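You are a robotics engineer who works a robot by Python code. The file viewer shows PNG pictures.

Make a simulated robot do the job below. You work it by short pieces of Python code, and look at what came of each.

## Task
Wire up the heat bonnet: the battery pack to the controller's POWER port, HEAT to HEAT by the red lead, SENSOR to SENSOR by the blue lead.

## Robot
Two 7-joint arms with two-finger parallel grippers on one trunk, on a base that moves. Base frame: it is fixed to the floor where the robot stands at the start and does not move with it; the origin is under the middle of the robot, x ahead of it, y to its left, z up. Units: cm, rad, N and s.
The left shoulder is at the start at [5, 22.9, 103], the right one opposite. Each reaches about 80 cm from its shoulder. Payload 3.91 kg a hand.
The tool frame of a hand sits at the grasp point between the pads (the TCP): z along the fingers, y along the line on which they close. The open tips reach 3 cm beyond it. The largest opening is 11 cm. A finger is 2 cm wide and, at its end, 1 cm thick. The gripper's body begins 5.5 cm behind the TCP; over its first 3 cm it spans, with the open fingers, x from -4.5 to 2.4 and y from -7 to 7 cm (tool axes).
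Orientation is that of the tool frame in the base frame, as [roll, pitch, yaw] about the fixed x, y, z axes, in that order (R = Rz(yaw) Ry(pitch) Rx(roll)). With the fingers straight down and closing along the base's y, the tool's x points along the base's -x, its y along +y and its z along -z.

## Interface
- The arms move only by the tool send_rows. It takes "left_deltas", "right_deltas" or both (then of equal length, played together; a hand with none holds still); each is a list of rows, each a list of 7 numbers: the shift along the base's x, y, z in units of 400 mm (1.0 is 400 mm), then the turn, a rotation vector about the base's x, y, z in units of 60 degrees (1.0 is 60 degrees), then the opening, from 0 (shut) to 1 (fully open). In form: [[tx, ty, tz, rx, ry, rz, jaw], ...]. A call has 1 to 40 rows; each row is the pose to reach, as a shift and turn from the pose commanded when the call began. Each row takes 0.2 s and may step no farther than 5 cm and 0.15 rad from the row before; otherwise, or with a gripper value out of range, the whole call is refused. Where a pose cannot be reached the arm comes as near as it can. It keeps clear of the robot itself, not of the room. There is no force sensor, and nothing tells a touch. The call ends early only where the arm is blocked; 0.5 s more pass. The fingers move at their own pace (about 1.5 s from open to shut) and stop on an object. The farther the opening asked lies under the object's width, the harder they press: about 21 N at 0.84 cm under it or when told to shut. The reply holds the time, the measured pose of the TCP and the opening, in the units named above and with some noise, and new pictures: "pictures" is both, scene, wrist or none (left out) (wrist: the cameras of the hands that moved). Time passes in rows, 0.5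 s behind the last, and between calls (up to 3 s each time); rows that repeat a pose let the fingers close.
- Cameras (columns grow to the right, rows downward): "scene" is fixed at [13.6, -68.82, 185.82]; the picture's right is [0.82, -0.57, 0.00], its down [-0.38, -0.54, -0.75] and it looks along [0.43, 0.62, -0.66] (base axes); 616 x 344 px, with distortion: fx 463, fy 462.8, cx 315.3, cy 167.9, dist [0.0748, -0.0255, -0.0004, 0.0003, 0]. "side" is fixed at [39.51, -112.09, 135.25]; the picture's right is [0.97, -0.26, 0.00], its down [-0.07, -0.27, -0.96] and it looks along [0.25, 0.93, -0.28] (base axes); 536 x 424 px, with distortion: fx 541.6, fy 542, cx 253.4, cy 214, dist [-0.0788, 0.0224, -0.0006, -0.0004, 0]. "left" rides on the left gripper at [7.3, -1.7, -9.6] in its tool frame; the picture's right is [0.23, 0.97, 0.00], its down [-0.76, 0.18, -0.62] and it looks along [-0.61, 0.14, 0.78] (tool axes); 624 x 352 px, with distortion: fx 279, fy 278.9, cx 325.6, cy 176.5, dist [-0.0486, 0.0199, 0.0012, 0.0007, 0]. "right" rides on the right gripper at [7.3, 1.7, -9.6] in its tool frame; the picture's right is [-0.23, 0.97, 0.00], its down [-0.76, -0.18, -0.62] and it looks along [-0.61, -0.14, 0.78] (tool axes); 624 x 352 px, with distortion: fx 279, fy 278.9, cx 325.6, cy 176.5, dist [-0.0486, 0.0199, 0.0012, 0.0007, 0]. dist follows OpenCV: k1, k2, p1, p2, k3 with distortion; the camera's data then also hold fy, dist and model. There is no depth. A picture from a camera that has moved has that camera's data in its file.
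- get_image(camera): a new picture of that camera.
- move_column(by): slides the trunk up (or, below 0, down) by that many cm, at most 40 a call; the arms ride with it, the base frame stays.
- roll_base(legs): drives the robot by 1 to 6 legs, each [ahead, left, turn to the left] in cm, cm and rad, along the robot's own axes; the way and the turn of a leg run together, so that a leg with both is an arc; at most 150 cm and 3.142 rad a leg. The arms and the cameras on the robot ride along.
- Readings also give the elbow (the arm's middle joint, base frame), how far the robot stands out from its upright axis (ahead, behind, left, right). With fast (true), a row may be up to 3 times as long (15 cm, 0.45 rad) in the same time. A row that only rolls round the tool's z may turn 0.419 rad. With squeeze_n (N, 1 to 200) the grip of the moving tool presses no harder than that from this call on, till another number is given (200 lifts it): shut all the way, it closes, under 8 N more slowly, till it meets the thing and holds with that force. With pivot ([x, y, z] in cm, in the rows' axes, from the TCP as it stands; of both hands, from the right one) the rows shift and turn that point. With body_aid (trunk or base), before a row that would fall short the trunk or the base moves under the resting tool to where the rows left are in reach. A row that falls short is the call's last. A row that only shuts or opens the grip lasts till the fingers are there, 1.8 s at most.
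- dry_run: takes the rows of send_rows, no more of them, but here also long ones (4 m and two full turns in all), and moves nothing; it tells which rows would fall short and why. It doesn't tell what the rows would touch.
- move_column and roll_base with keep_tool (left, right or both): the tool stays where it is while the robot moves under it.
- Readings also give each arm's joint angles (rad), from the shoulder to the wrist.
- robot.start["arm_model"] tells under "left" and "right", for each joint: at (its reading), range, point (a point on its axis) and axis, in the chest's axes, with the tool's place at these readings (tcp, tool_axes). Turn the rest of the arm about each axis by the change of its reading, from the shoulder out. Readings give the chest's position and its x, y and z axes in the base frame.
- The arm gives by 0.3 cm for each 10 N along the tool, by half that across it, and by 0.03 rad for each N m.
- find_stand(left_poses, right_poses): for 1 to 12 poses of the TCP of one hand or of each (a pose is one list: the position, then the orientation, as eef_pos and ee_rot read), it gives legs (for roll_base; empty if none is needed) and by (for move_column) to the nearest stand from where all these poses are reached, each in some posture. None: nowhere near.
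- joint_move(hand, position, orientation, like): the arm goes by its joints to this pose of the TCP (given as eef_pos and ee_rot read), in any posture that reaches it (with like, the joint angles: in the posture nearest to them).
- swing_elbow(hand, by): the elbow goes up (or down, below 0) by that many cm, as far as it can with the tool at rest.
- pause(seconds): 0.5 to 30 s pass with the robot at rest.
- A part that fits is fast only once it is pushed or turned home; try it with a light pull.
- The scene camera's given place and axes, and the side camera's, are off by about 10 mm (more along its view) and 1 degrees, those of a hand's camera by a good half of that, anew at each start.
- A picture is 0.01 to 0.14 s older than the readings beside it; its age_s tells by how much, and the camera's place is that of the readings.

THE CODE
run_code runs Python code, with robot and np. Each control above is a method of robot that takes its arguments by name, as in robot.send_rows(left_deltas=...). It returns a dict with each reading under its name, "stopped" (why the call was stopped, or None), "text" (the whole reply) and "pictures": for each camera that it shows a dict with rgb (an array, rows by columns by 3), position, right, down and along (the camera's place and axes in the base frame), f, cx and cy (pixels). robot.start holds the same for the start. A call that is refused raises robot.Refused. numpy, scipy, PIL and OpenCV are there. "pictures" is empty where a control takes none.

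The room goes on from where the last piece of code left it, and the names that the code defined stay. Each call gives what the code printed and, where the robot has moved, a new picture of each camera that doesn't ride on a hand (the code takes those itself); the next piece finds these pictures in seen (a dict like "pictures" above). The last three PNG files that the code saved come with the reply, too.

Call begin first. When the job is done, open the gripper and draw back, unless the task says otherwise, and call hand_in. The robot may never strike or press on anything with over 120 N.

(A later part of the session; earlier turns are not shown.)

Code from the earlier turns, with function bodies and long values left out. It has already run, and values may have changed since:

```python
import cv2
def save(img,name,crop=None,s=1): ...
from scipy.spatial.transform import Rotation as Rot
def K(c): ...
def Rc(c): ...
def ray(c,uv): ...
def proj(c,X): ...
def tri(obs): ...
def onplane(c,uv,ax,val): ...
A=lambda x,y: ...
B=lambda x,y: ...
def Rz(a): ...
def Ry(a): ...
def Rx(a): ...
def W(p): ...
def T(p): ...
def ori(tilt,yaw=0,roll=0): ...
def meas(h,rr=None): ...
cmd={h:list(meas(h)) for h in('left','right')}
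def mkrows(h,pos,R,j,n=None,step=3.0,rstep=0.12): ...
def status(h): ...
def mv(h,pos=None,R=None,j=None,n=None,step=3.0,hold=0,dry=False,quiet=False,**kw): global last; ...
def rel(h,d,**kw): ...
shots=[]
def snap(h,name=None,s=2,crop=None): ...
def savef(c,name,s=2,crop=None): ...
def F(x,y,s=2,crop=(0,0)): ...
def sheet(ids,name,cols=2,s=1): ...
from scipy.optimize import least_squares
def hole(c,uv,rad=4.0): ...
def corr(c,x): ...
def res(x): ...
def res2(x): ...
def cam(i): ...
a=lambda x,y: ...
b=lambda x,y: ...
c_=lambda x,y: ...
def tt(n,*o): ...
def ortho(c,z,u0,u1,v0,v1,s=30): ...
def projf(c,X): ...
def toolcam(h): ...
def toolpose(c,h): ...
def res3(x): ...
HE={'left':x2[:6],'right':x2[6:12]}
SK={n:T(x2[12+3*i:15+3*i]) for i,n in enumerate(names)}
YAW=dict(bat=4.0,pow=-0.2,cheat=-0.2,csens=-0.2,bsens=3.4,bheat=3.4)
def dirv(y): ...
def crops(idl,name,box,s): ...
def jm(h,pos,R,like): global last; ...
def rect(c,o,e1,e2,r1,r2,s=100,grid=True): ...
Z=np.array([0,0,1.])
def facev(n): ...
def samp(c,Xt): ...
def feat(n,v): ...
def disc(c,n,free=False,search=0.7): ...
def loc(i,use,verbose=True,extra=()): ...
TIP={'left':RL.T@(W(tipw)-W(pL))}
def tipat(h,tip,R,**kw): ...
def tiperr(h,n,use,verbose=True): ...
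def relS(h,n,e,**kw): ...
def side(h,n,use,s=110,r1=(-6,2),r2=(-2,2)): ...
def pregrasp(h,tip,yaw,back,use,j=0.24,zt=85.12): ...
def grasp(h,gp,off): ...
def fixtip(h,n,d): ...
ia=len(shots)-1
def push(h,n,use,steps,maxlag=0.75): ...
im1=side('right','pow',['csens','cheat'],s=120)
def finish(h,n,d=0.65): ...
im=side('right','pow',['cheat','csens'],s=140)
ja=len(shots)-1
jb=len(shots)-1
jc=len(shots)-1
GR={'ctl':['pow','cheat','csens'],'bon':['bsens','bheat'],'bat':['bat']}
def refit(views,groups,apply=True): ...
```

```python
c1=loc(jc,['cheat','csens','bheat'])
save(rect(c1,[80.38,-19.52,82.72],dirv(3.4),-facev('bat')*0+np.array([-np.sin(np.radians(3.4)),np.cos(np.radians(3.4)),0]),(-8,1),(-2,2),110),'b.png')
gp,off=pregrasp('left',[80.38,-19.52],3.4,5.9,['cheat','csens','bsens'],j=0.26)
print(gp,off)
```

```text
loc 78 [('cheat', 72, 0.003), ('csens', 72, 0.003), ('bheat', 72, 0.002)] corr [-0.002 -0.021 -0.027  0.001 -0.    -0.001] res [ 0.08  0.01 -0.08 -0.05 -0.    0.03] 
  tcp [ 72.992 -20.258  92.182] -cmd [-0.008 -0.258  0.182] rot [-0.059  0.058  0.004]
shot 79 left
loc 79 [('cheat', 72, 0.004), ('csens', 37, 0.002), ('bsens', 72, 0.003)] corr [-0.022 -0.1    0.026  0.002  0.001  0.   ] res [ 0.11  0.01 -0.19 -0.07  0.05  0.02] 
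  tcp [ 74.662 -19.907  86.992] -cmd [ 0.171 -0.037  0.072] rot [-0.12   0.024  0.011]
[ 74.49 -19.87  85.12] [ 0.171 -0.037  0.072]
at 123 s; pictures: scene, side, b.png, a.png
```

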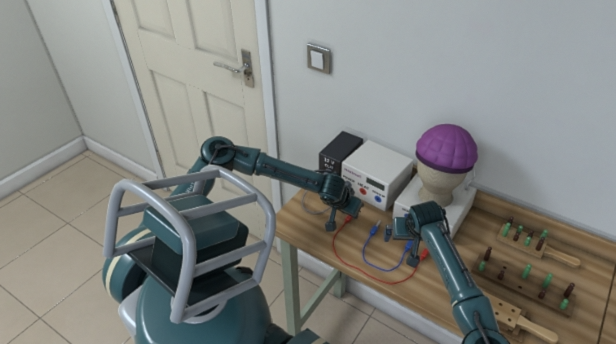

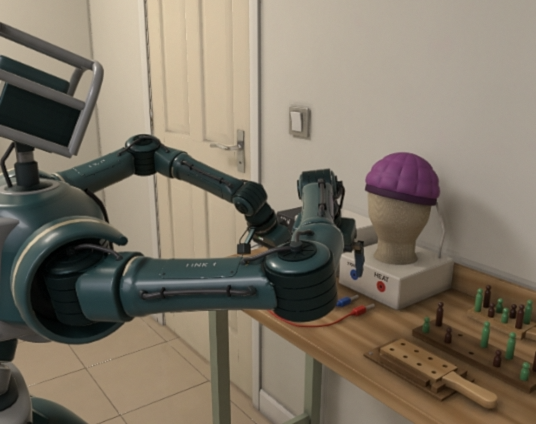

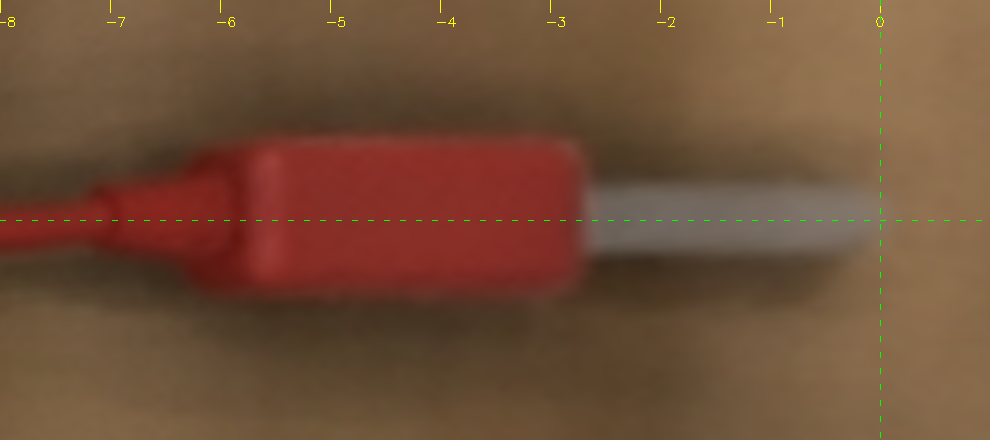

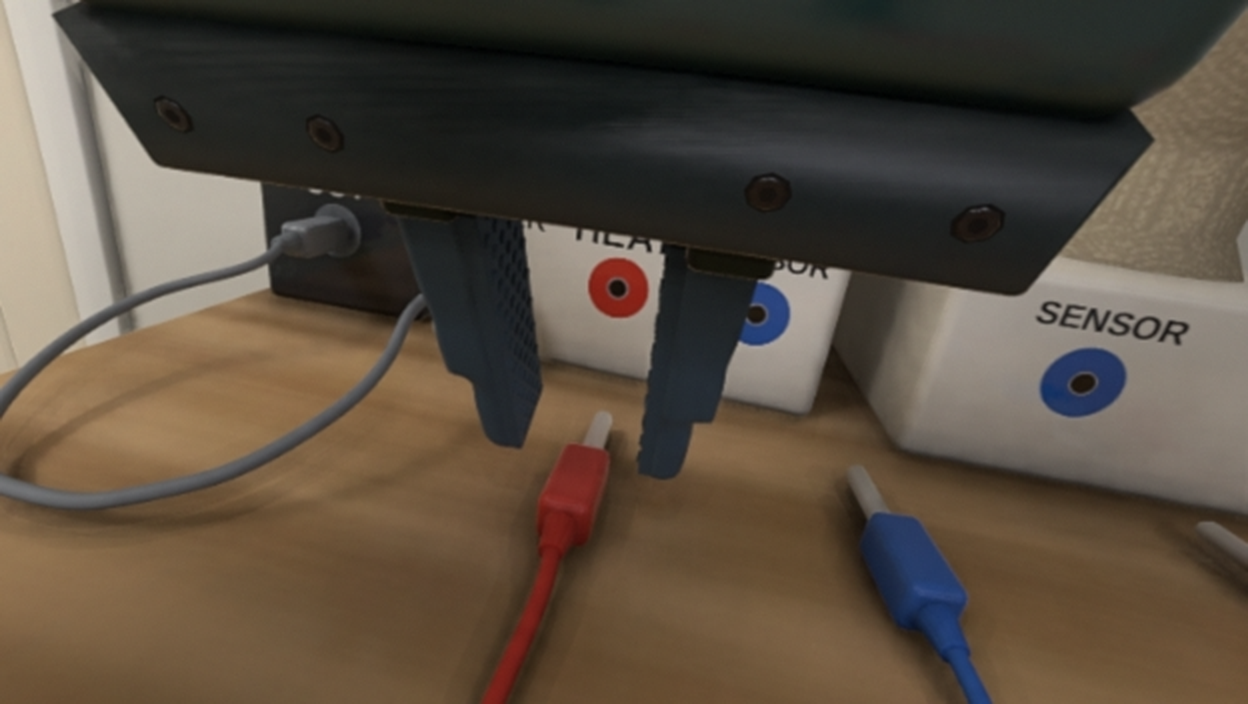

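```python
grasp('left',gp,off)
TIP['left']=ori(30,0).T@W([5.9,0,-2.38]);print(TIP)
tipat('left',SK['cheat']-dirv(-0.9)*2.5+[0,0.2,0],ori(30.2,-0.9),step=1,hold=1)
mv('right',[74.8,-36,93],ori(30,85),quiet=True)
mv('right',[75,-33,90.5],ori(30,90),hold=1)
e=tiperr('left','cheat',['pow','csens','bsens'])
relS('left','cheat',[-1.2-e[0],-e[1],-e[2]],step=0.5,hold=2)
e=tiperr('left','cheat',['pow','csens','bsens']);ia=len(shots)-1;savef(shots[-1],'b.png')
im0=side('right','cheat',['csens','cheat','bsens'],s=120,r1=(-9,1.5));save(im0,'c.png')
```

```text
left T [ 74.489 -19.859  85.09 ] err [ 0.17  -0.026  0.02 ] rerr(deg) [-0.11  -0.317 -0.06 ] w 2.93 q [1.803, 0.262, -1.962, 1.475, 1.292, -1.122, 1.393] elb [ 50.837   4.719 109.78 ]
shot 80 left
left T [ 74.409 -19.95   85.09 ] err [ 0.09  -0.117  0.02 ] rerr(deg) [ 0.048 -0.307  0.146] w 1.29 q [1.803, 0.26, -1.96, 1.473, 1.293, -1.124, 1.391] elb [ 51.231   4.776 109.55 ]
shot 81 left
left T [ 74.377 -19.919  88.38 ] err [ 0.058 -0.086  0.01 ] rerr(deg) [-0.031  0.032  0.112] w 1.29 q [1.848, 0.274, -1.915, 1.475, 1.344, -1.178, 1.346] elb [ 50.242   5.236 111.07 ]
shot 82 left
{'left': array([-3.92 ,  0.   ,  5.011])}
left T [ 76.574 -18.311  88.57 ] err [ 0.015 -0.14   0.188] rerr(deg) [ 0.131  0.175 -0.023] w 1.29 q [1.836, 0.305, -1.922, 1.412, 1.375, -1.11, 1.182] elb [ 50.238   5.77  110.68 ]
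right T [ 75.042 -33.121  90.43 ] err [ 0.042 -0.121 -0.07 ] rerr(deg) [0.023 0.129 0.005] w 10.99 q [1.559, 0.442, -1.428, 1.086, 1.922, -1.375, -0.951] elb [ 49.843 -58.498 103.47 ]
shot 83 left
loc 83 [('pow', 8, 0.028), ('csens', 69, 0.004), ('bsens', 53, 0.002)] corr [-0.045 -0.06   0.049  0.001  0.     0.   ] res [-0.06 -0.05  0.04  0.02] 
  tcp [ 76.644 -18.297  88.432] -cmd [ 0.085 -0.125  0.05 ] rot [ 0.025  0.309 -0.047]
tip rel socket (in,left,up) [-2.429  0.072  0.019]
left T [ 77.691 -18.486  88.27 ] err [-0.095 -0.224 -0.094] rerr(deg) [ 0.134  0.289 -0.08 ] w 1.29 q [1.817, 0.281, -1.915, 1.346, 1.386, -1.105, 1.14] elb [ 50.367   5.438 110.33 ]
shot 84 left
loc 84 [('pow', 9, 0.007), ('csens', 58, 0.005), ('bsens', 47, 0.002)] corr [-0.008 -0.059  0.069  0.001  0.001  0.   ] res [-0.05 -0.03  0.04  0.01] 
  tcp [ 77.758 -18.478  88.369] -cmd [-0.028 -0.216  0.006] rot [ 0.074  0.226 -0.07 ]
tip rel socket (in,left,up) [-1.309 -0.092 -0.036]
shot 85 right
at 132 s; pictures: scene, side, a.png, b.png, c.png
```

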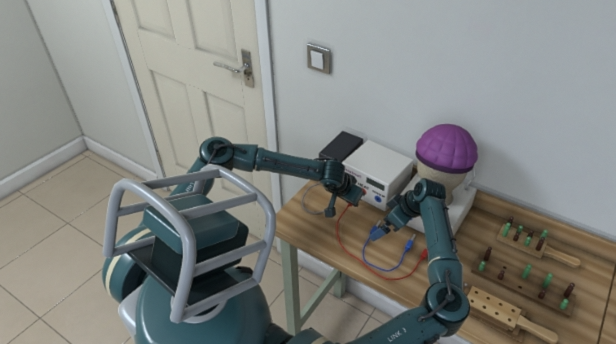

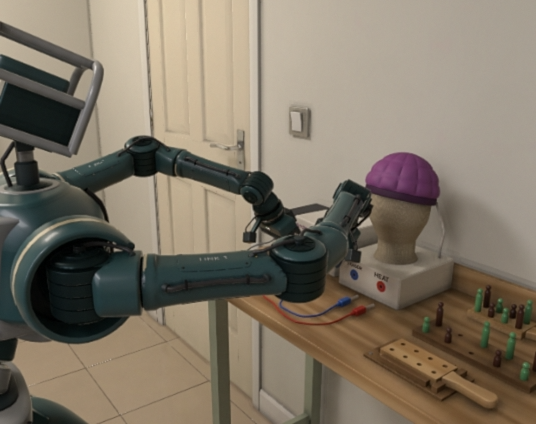

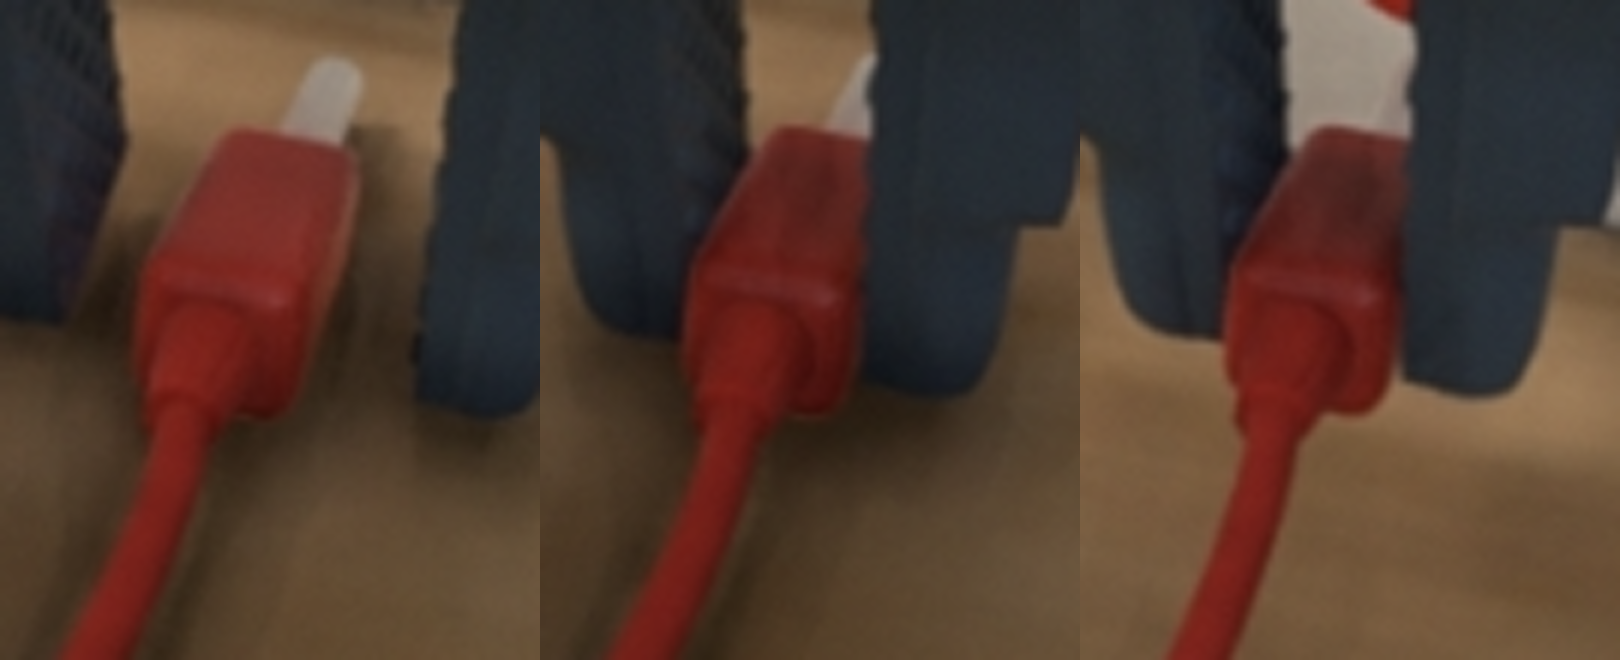

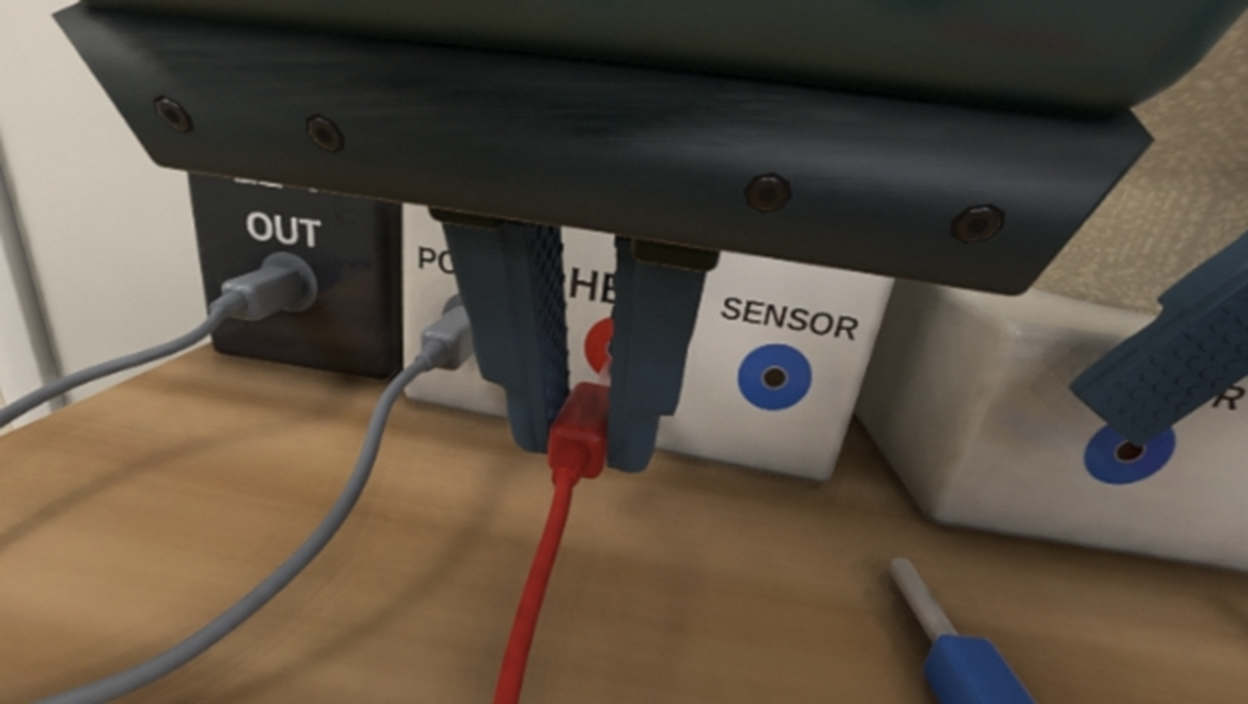

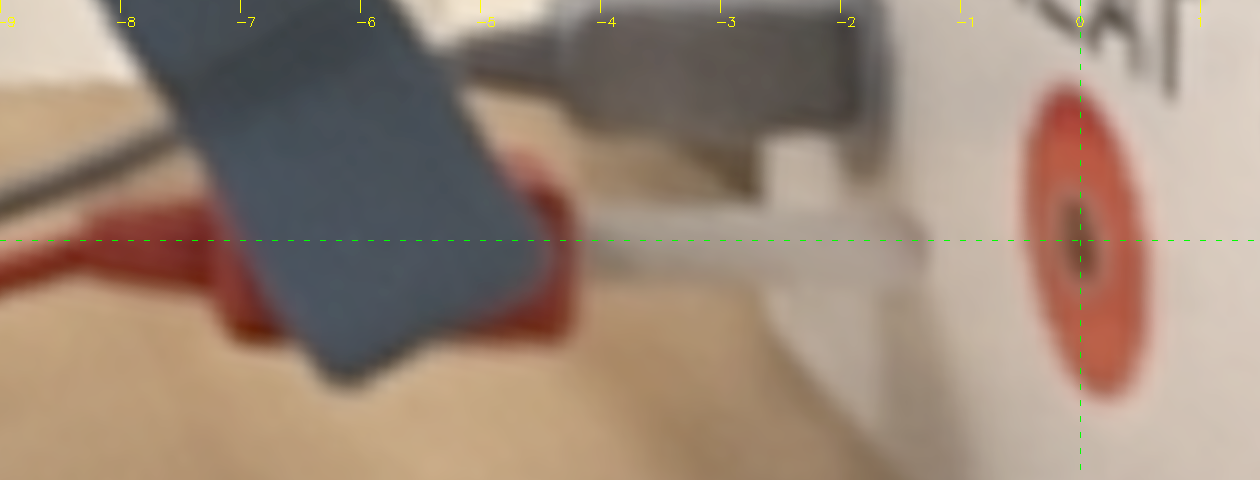

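```python
def overlay(i,h,pinr=0.32,pinl=3.1,box=(255,160,335,260),s=8,tilt=30):
    x0,y0,x1,y1=box
    im=cv2.resize(np.ascontiguousarray(shots[i]['rgb'][::-1,::-1][y0:y1,x0:x1]),None,fx=s,fy=s,interpolation=cv2.INTER_CUBIC)
    im=np.clip(255*(im/255.)**0.7,0,255).astype(np.uint8)
    ax=ori(tilt,0).T@W([1,0,0]);up=ori(tilt,0).T@Z;yy=np.array([0,1.,0]);tc=toolcam(h)
    def P_(X):
        uv=np.atleast_2d(proj(tc,X));return np.c_[(623-uv[:,0]-x0+.5)*s-.5,(351-uv[:,1]-y0+.5)*s-.5].round().astype(np.int32)
    th=np.linspace(0,2*np.pi,24)
    for t in(0.25,1.2):
        for p in P_(TIP[h]-ax*t+pinr*(np.cos(th)[:,None]*yy+np.sin(th)[:,None]*up)): cv2.circle(im,tuple(int(v) for v in p),1,(0,255,0),-1)
    for t in(pinl,pinl+3):
        cv2.polylines(im,[P_([TIP[h]-ax*t+.7*(a_*yy+b_*up) for a_,b_ in((1,1),(1,-1),(-1,-1),(-1,1))])],True,(255,255,0),1)
    return im
relS('left','cheat',[0.7,0.07,0.03],step=0.3,hold=2,quiet=True)
e=tiperr('left','cheat',['csens','bsens'])
relS('left','cheat',[-0.2-e[0],-e[1]*.7,-e[2]*.7],step=0.2,hold=2,quiet=True)
e=tiperr('left','cheat',['csens','bsens']);ia=len(shots)-1
save(np.hstack([overlay(81,'left'),overlay(ia,'left')]),'a.png')
im0=side('right','cheat',['csens','cheat','bsens'],s=120,r1=(-9,1.5));save(im0,'c.png')
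```

```text
shot 86 left
loc 86 [('csens', 59, 0.004), ('bsens', 45, 0.003)] corr [ 0.047  0.095 -0.035 -0.001 -0.    -0.001] res [ 0.05  0.03 -0.03 -0.  ] 
  tcp [ 78.519 -18.37   88.425] -cmd [ 0.031 -0.167  0.031] rot [-0.011  0.106 -0.126]
tip rel socket (in,left,up) [-0.545  0.018  0.032]
shot 87 left
loc 87 [('csens', 61, 0.003), ('bsens', 44, 0.003)] corr [-0.012 -0.092 -0.014  0.002 -0.    -0.   ] res [ 0.   -0.06 -0.01  0.03] 
  tcp [ 78.85  -18.348  88.374] -cmd [ 0.017 -0.127  0.003] rot [ 0.077  0.307 -0.069]
tip rel socket (in,left,up) [-0.223  0.055 -0.04 ]
shot 88 right
at 134 s; pictures: scene, side, a.png, c.png
```

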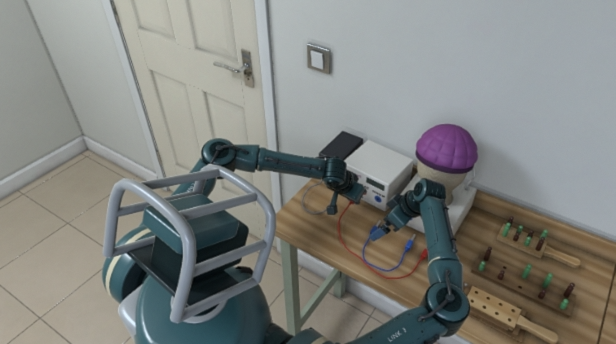

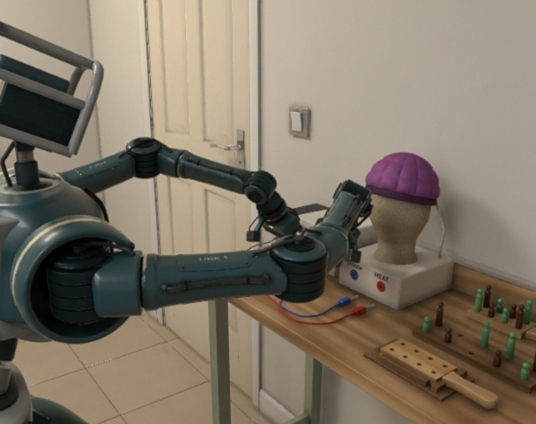

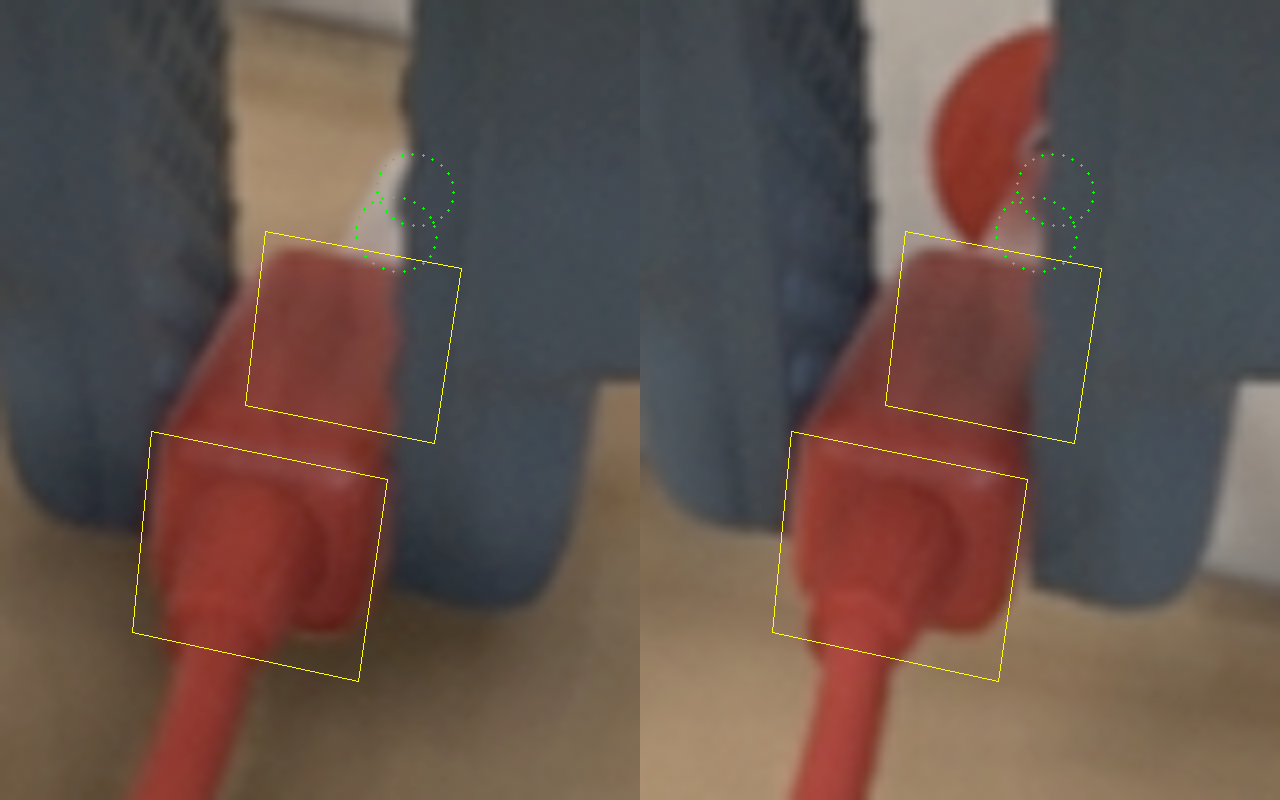

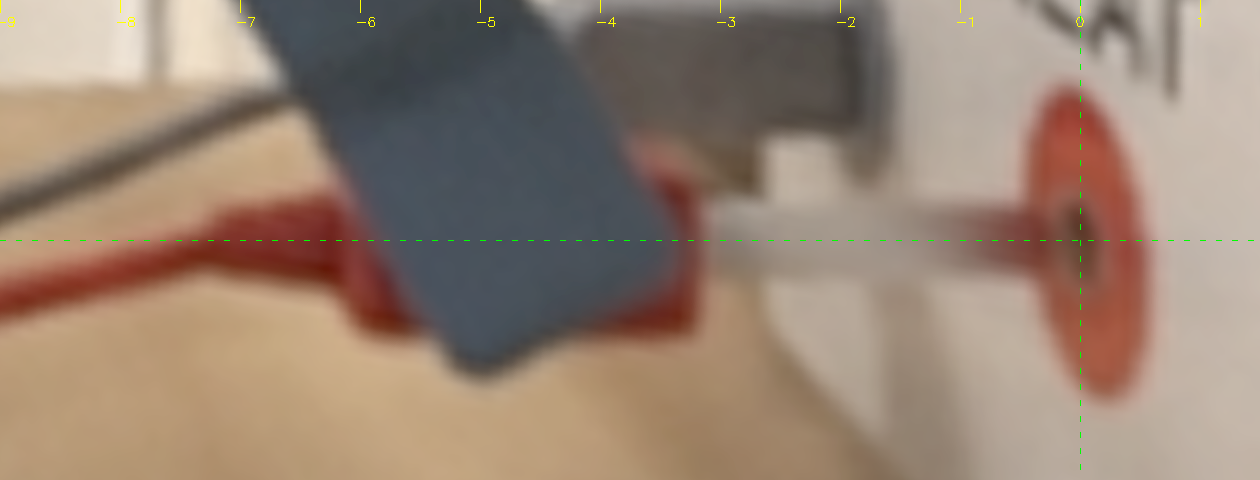

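```python
e=push('left','cheat',['csens','bsens'],[[0.15,-0.07,0.02],0.5,0.6,0.6,0.6,0.5,0.4],0.6)
im1=side('right','cheat',['csens','bsens'],s=120,r1=(-9,1.5));save(im1,'a.png')
crops([ia,len(shots)-2],'b.png',(250,150,340,260),7)
```

```text
shot 89 left
tip rel socket (in,left,up) [-0.065 -0.021 -0.067]
   lag -0.02 rot [ 0.023  0.234 -0.11 ]
shot 90 left
tip rel socket (in,left,up) [ 0.431 -0.04  -0.053]
   lag -0.02 rot [ 0.013  0.187 -0.093]
shot 91 left
tip rel socket (in,left,up) [ 1.072 -0.034 -0.031]
   lag -0.06 rot [ 0.068  0.302 -0.07 ]
shot 92 left
tip rel socket (in,left,up) [ 1.515 -0.027 -0.03 ]
   lag 0.09 rot [ 0.03   0.445 -0.232]
shot 93 left
tip rel socket (in,left,up) [ 1.953 -0.039 -0.045]
   lag 0.25 rot [ 0.103  0.477 -0.056]
shot 94 left
tip rel socket (in,left,up) [ 2.431 -0.035 -0.031]
   lag 0.27 rot [0.138 0.484 0.001]
shot 95 left
tip rel socket (in,left,up) [ 2.995 -0.054 -0.068]
   lag 0.1 rot [ 0.083  0.547 -0.108]
shot 96 right
at 143 s; pictures: scene, side, a.png, b.png
```

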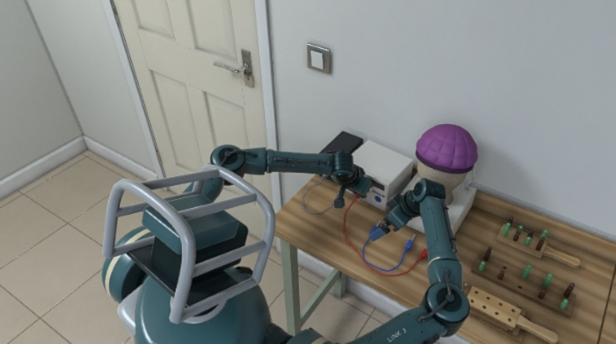

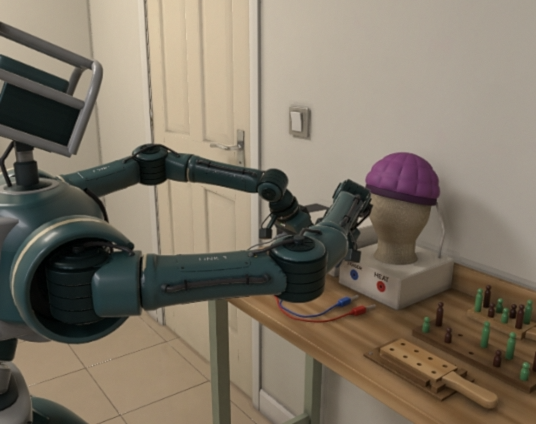

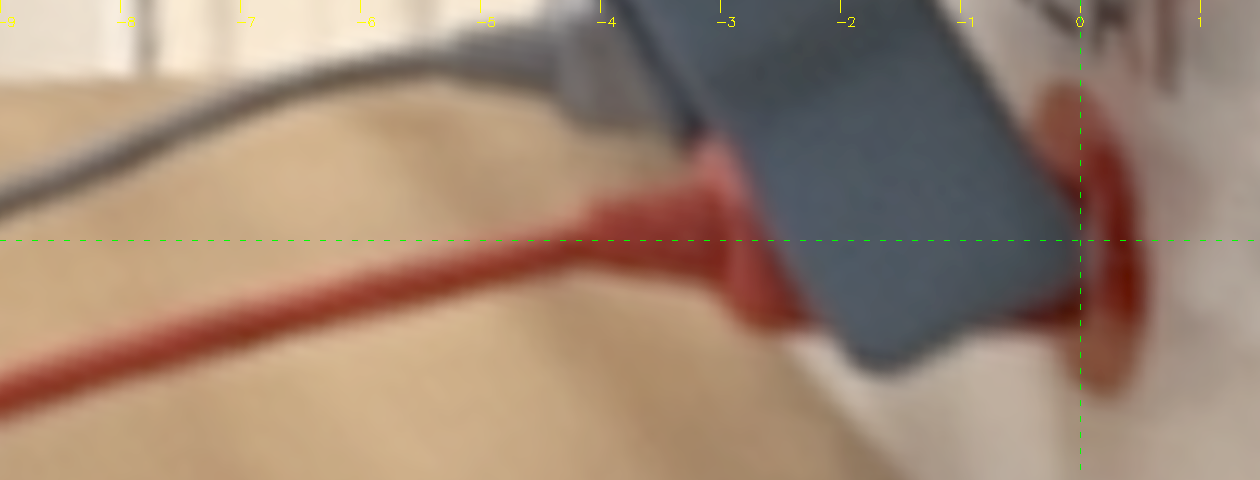

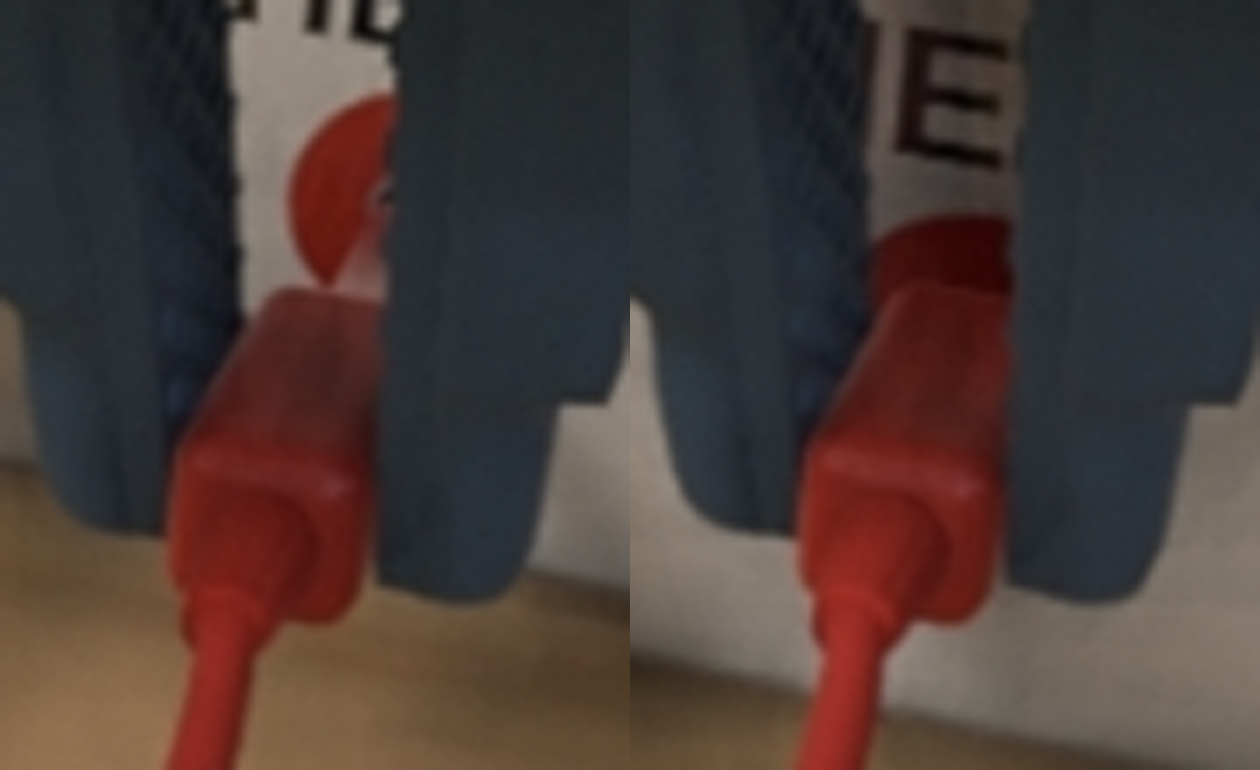

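```python
e=push('left','cheat',['csens','bsens'],[0.25,0.2,0.2],0.55)
im1=side('right','cheat',['csens','bsens'],s=120,r1=(-9,1.5))
e=push('left','cheat',['csens','bsens'],[-0.5,-0.2,-0.1],1)
im2=side('right','cheat',['csens','bsens'],s=120,r1=(-9,1.5));save(np.vstack([im1,im2]),'a.png')
```

```text
shot 97 left
tip rel socket (in,left,up) [ 3.048 -0.047 -0.05 ]
   lag 0.29 rot [ 0.166  0.672 -0.046]
shot 98 left
tip rel socket (in,left,up) [ 3.022 -0.035 -0.05 ]
   lag 0.51 rot [0.271 0.938 0.027]
shot 99 left
tip rel socket (in,left,up) [ 3.159 -0.08  -0.176]
   lag 0.56 rot [-0.046  1.254  0.083]
shot 100 right
shot 101 left
tip rel socket (in,left,up) [ 3.162 -0.082 -0.16 ]
   lag 0.08 rot [-0.363  0.588 -0.129]
shot 102 left
tip rel socket (in,left,up) [ 3.12  -0.064 -0.137]
   lag -0.07 rot [-0.306  0.416 -0.015]
shot 103 left
tip rel socket (in,left,up) [ 3.104 -0.057 -0.122]
   lag -0.14 rot [-0.325  0.114 -0.103]
shot 104 right
at 149 s; pictures: scene, side, a.png
```

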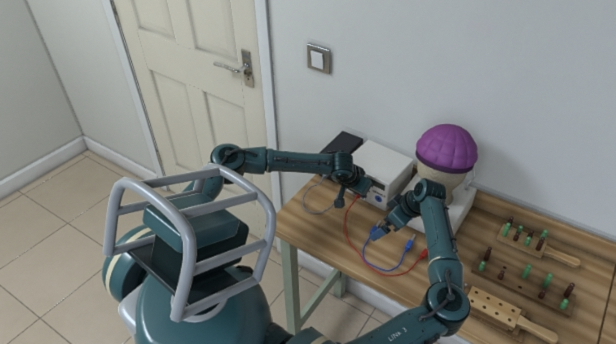

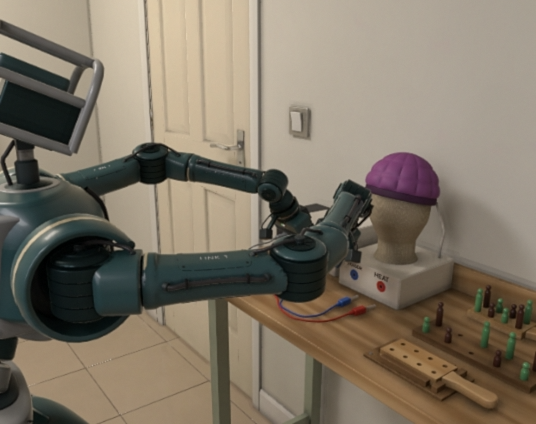

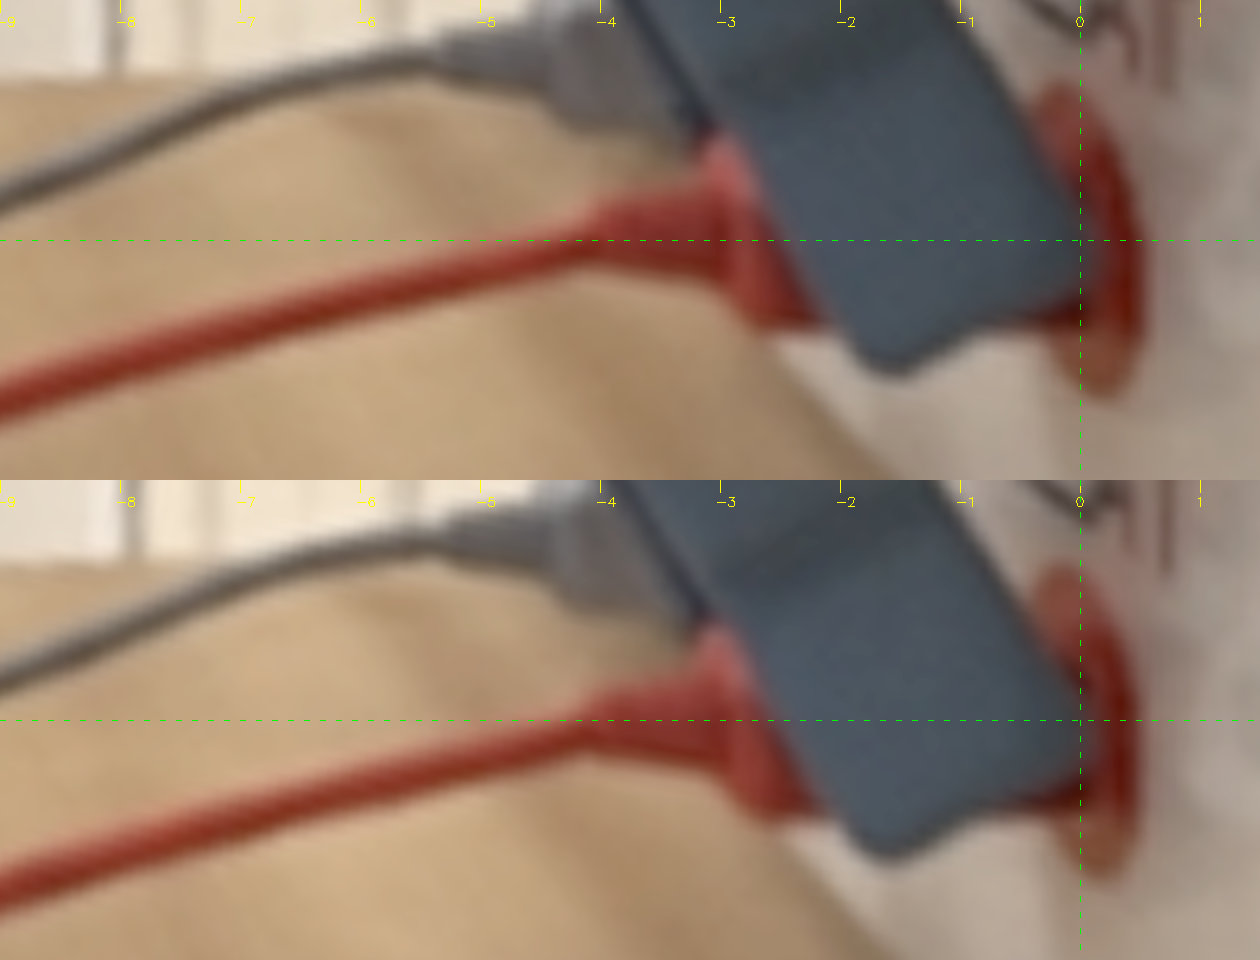

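```python
def finish(h,n,d=0.5,b=0.3):
    relS(h,n,[d,0,0],step=0.2,hold=2,quiet=True)
    relS(h,n,[-b,0,0],step=0.2,hold=1,quiet=True)
    mv(h,j=0.27,hold=3,quiet=True)
    relS(h,n,[-1.5,0,3],step=1,quiet=True)
    relS(h,n,[-6,0,3],step=2)
finish('left','cheat')
im=side('right','cheat',['csens','bsens'],s=140);save(im,'a.png');j0=len(shots)-1
mv('right',[72,-42,95],ori(25,30),hold=2,quiet=True);snap('right');ja=len(shots)-1
mv('left',[70,-22,96],ori(22,-5),j=0.9,hold=3,quiet=True);snap('left');jb=len(shots)-1
mv('right',[74,-40,92],ori(10,5),hold=2,quiet=True);snap('right');jc=len(shots)-1
sheet([j0,ja,jb,jc],'b.png')
refit({j0:['cheat','csens','bsens'],ja:['csens','bsens','bheat'],jb:['bat','pow','cheat','csens','bsens','bheat'],jc:['csens','bsens','bheat']},['ctl'])
c1=loc(jc,['bsens','bheat']);save(ortho(c1,82.72,66,85,-50,-24,40),'c.png')
```

```text
left T [ 74.84  -18.303  94.38 ] err [ 0.108 -0.077 -0.011] rerr(deg) [-0.027  0.177 -0.057] w 3.0 q [1.937, 0.339, -1.861, 1.473, 1.452, -1.211, 1.162] elb [ 49.189   7.022 113.67 ]
shot 105 right
shot 106 right
shot 107 left
shot 108 right
[(105, 'cheat'), (105, 'bsens'), (106, 'csens'), (106, 'bsens'), (106, 'bheat'), (107, 'pow'), (107, 'cheat'), (107, 'csens'), (107, 'bheat'), (108, 'bsens'), (108, 'bheat')]
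shift [[ 0.191 -0.059  0.187]] sd [[0.032 0.031 0.234]] rms 0.050371442438204815
{'bat': array([86.112, -4.579, 86.014]), 'pow': array([ 85.235, -13.069,  86.025]), 'cheat': array([ 85.158, -18.562,  86.023]), 'csens': array([ 85.102, -24.065,  86.015]), 'bsens': array([ 83.88 , -34.936,  86.032]), 'bheat': array([ 84.36 , -42.922,  86.033])} {'bat': 4.0, 'pow': np.float64(-0.7191948324383576), 'cheat': np.float64(-0.7191948324383576), 'csens': np.float64(-0.7191948324383576), 'bsens': 3.4, 'bheat': 3.4}
loc 108 [('bsens', 72, 0.004), ('bheat', 72, 0.003)] corr [ 0.032  0.014  0.038 -0.     0.001  0.   ] res [-0.05  0.04  0.06 -0.03] 
  tcp [ 74.177 -39.916  91.905] -cmd [ 0.177  0.084 -0.095] rot [ 0.044  0.315 -0.062]
at 160 s; pictures: scene, side, a.png, b.png, c.png
```

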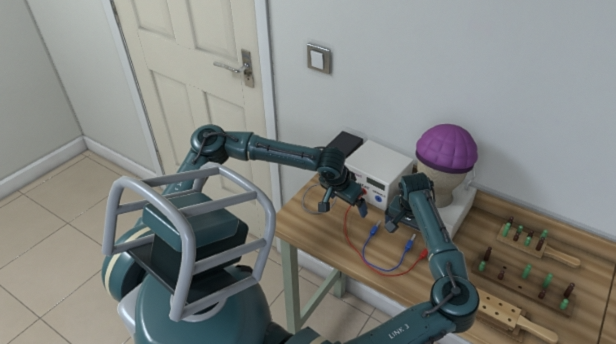

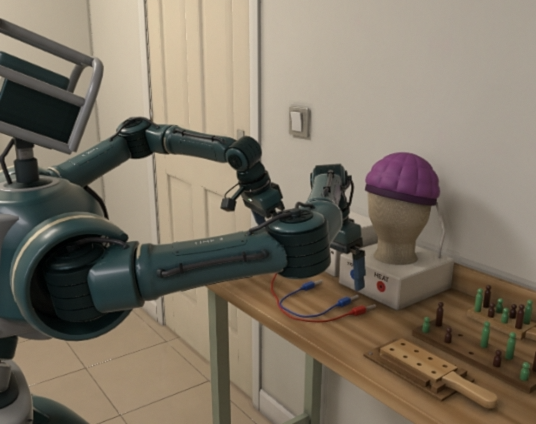

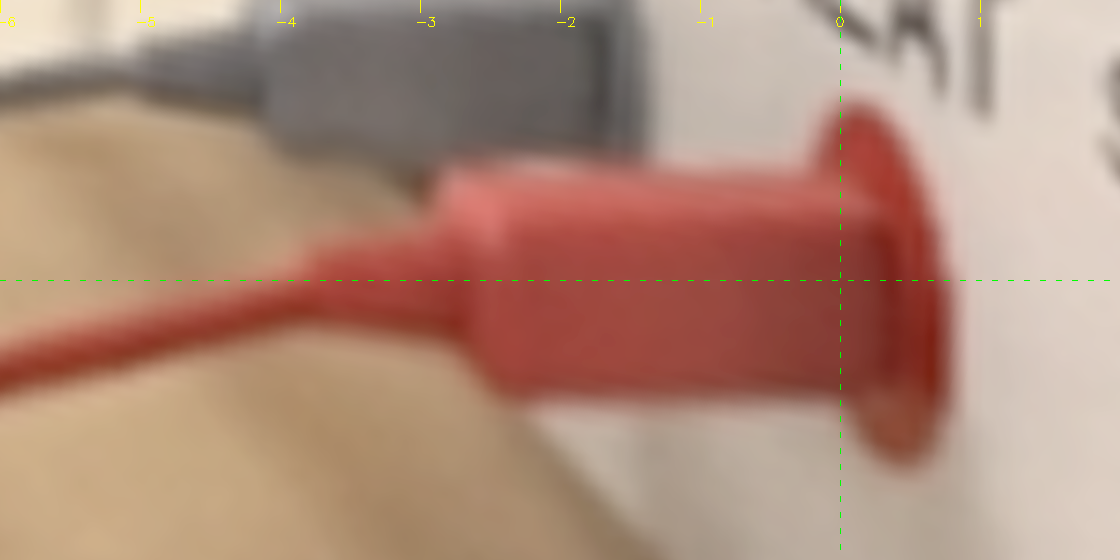

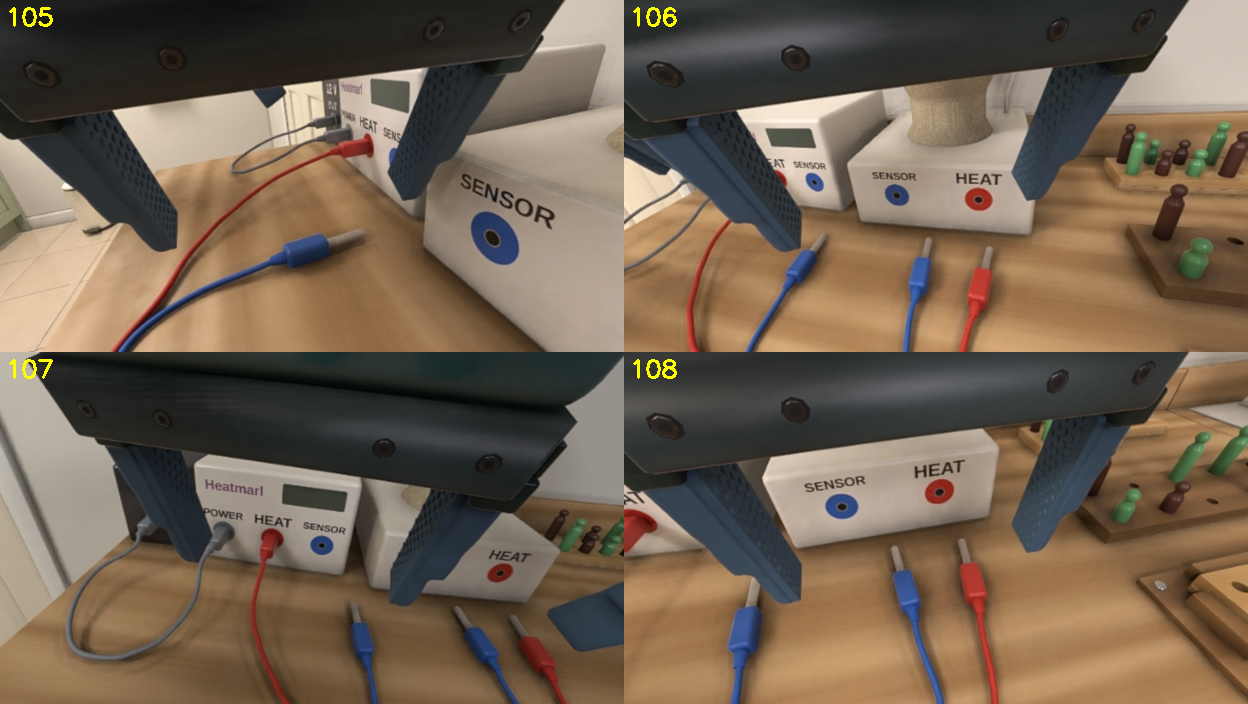

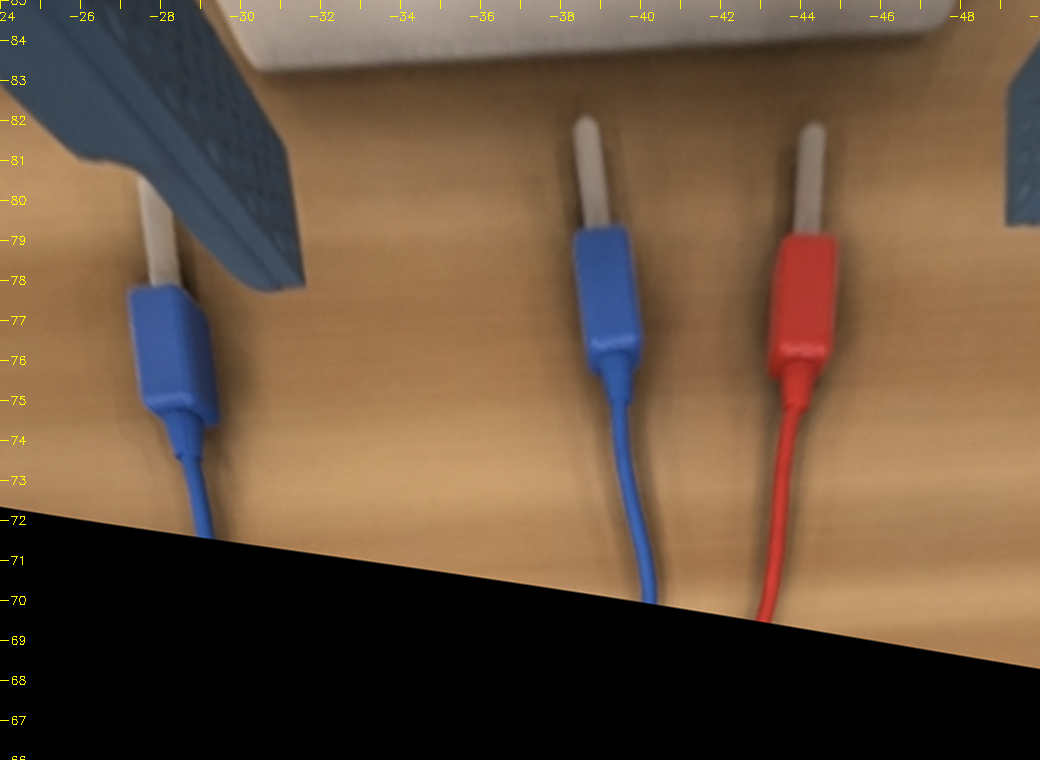

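```python
print('pegs',T(onplane(c1,(623-502,351-166),2,83.2)),T(onplane(c1,(623-470,351-140),2,83.2)),'board corner',T(onplane(c1,(623-515,351-227),2,82.4)))
mv('left',[73,-20,95],ori(30,-60),j=1,quiet=True)
gp,off=pregrasp('right',[81.9,-44.35],-3.8,5.9,['bsens','bheat','csens'],j=0.26)
print(gp,off)
mv('left',[74.8,-27,91],ori(30,-90),dry=True)
```

```text
pegs [ 81.225 -59.188  83.2  ] [ 85.346 -58.762  83.2  ] board corner [ 75.564 -56.434  82.4  ]
shot 109 right
numpy/lib/_nanfunctions_impl.py:1406: RuntimeWarning: All-NaN slice encountered
  return _nanquantile_unchecked(
numpy/_core/fromnumeric.py:3860: RuntimeWarning: Mean of empty slice.
  return _methods._mean(a, axis=axis, dtype=dtype,
numpy/_core/_methods.py:136: RuntimeWarning: invalid value encountered in divide
  ret = um.true_divide(
loc 109 [('bsens', 71, 0.003), ('bheat', 30, 0.003), ('csens', 0, 0.0)] corr [ 0.027 -0.018  0.035  0.     0.     0.   ] res [-0.03  0.02  0.04 -0.03] 
  tcp [ 76.139 -43.747  86.983] -cmd [0.126 0.212 0.063] rot [0.147 0.082 0.149]
[ 76.013 -43.959  85.12 ] [0.126 0.212 0.063]
every row is in reach
at 164 s; pictures: scene, side, a.png
```

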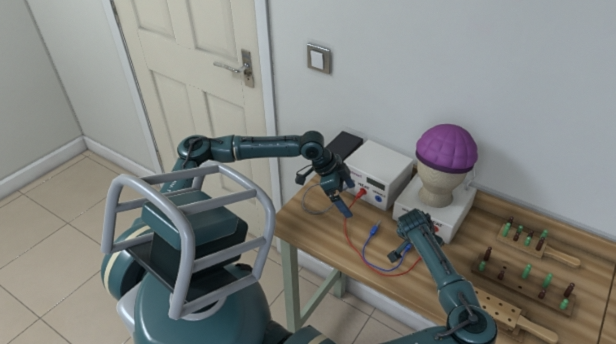

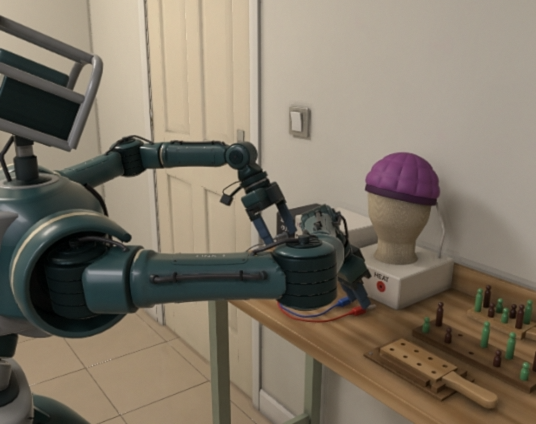

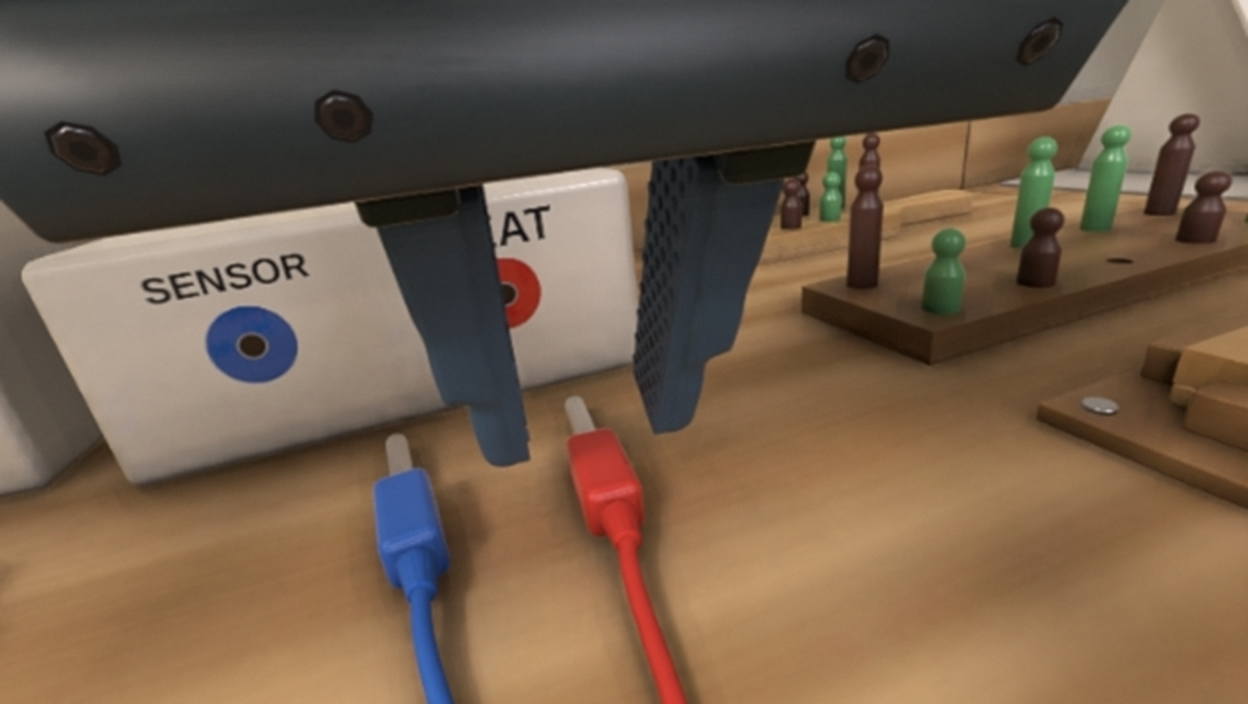

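```python
import warnings;warnings.filterwarnings('ignore')
grasp('right',gp,off)
TIP['right']=ori(30,0).T@W([5.9,0,-2.38])
tipat('right',SK['bheat']-dirv(3.4)*2.3+[0,-0.1,0],ori(30.2,3.4),step=1,hold=1)
mv('left',[74.5,-26,94],ori(30,-90),quiet=True)
mv('left',[74.8,-28.3,90.7],ori(30,-90),hold=1)
e=tiperr('right','bheat',['bsens','bheat'])
relS('right','bheat',[-1.2-e[0],-e[1],-e[2]],step=0.5,hold=2)
e=tiperr('right','bheat',['bsens','bheat']);ia=len(shots)-1;savef(shots[-1],'b.png')
im0=side('left','bheat',['csens','bheat','bsens'],s=120,r1=(-9,1.5));
save(np.vstack([im0[:,:1248],cv2.resize(np.ascontiguousarray(shots[-1]['rgb'][::-1,::-1]),None,fx=2,fy=2)]),'c.png')
```

```text
right T [ 75.834 -44.135  85.12 ] err [-0.053  0.035  0.044] rerr(deg) [ 0.173 -0.092  0.155] w 2.88 q [1.604, 0.695, -1.709, 1.59, 1.134, -1.171, 1.079] elb [ 46.284 -65.545 104.87 ]
shot 110 right
right T [ 75.86  -44.154  85.13 ] err [-0.027  0.017  0.054] rerr(deg) [ 0.173 -0.092  0.155] w 1.31 q [1.604, 0.695, -1.709, 1.59, 1.136, -1.171, 1.079] elb [ 46.284 -65.545 104.87 ]
shot 111 right
right T [ 75.82  -44.215  88.36 ] err [-0.067 -0.044 -0.016] rerr(deg) [ 0.173 -0.092  0.155] w 1.31 q [1.648, 0.7, -1.672, 1.595, 1.183, -1.227, 1.045] elb [ 45.969 -65.72  105.98 ]
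shot 112 right
right T [ 76.231 -43.452  88.27 ] err [ 0.065  0.057 -0.123] rerr(deg) [ 0.026  0.064 -0.083] w 1.31 q [1.639, 0.703, -1.658, 1.581, 1.22, -1.182, 0.904] elb [ 45.96  -65.581 105.82 ]
left T [ 75.002 -28.299  90.58 ] err [ 0.202  0.001 -0.12 ] rerr(deg) [-0.31  -0.029 -0.2  ] w 11.01 q [1.604, 0.131, -1.538, 0.897, 1.963, -1.258, -0.859] elb [ 51.978   0.521 105.66 ]
shot 113 right
loc 113 [('bsens', 70, 0.004), ('bheat', 25, 0.003)] corr [ 0.024  0.015 -0.107 -0.     0.001 -0.001] res [ 0.08 -0.05 -0.07  0.06] 
  tcp [ 76.086 -43.467  88.384] -cmd [-0.081  0.042 -0.009] rot [0.09  0.267 0.01 ]
tip rel socket (in,left,up) [-2.395 -0.047 -0.036]
right T [ 77.325 -43.431  88.48 ] err [-0.031 -0.04   0.051] rerr(deg) [ 0.026  0.064 -0.198] w 1.31 q [1.646, 0.672, -1.669, 1.52, 1.239, -1.164, 0.874] elb [ 46.559 -65.127 106.31 ]
shot 114 right
loc 114 [('bsens', 72, 0.004), ('bheat', 26, 0.002)] corr [-0.019 -0.051 -0.095  0.001  0.     0.   ] res [ 0.08 -0.01 -0.09 -0.01] 
  tcp [ 77.322 -43.387  88.443] -cmd [-0.035  0.004  0.014] rot [0.065 0.323 0.001]
tip rel socket (in,left,up) [-1.159 -0.043  0.017]
shot 115 left
at 173 s; pictures: scene, side, a.png, b.png, c.png
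```

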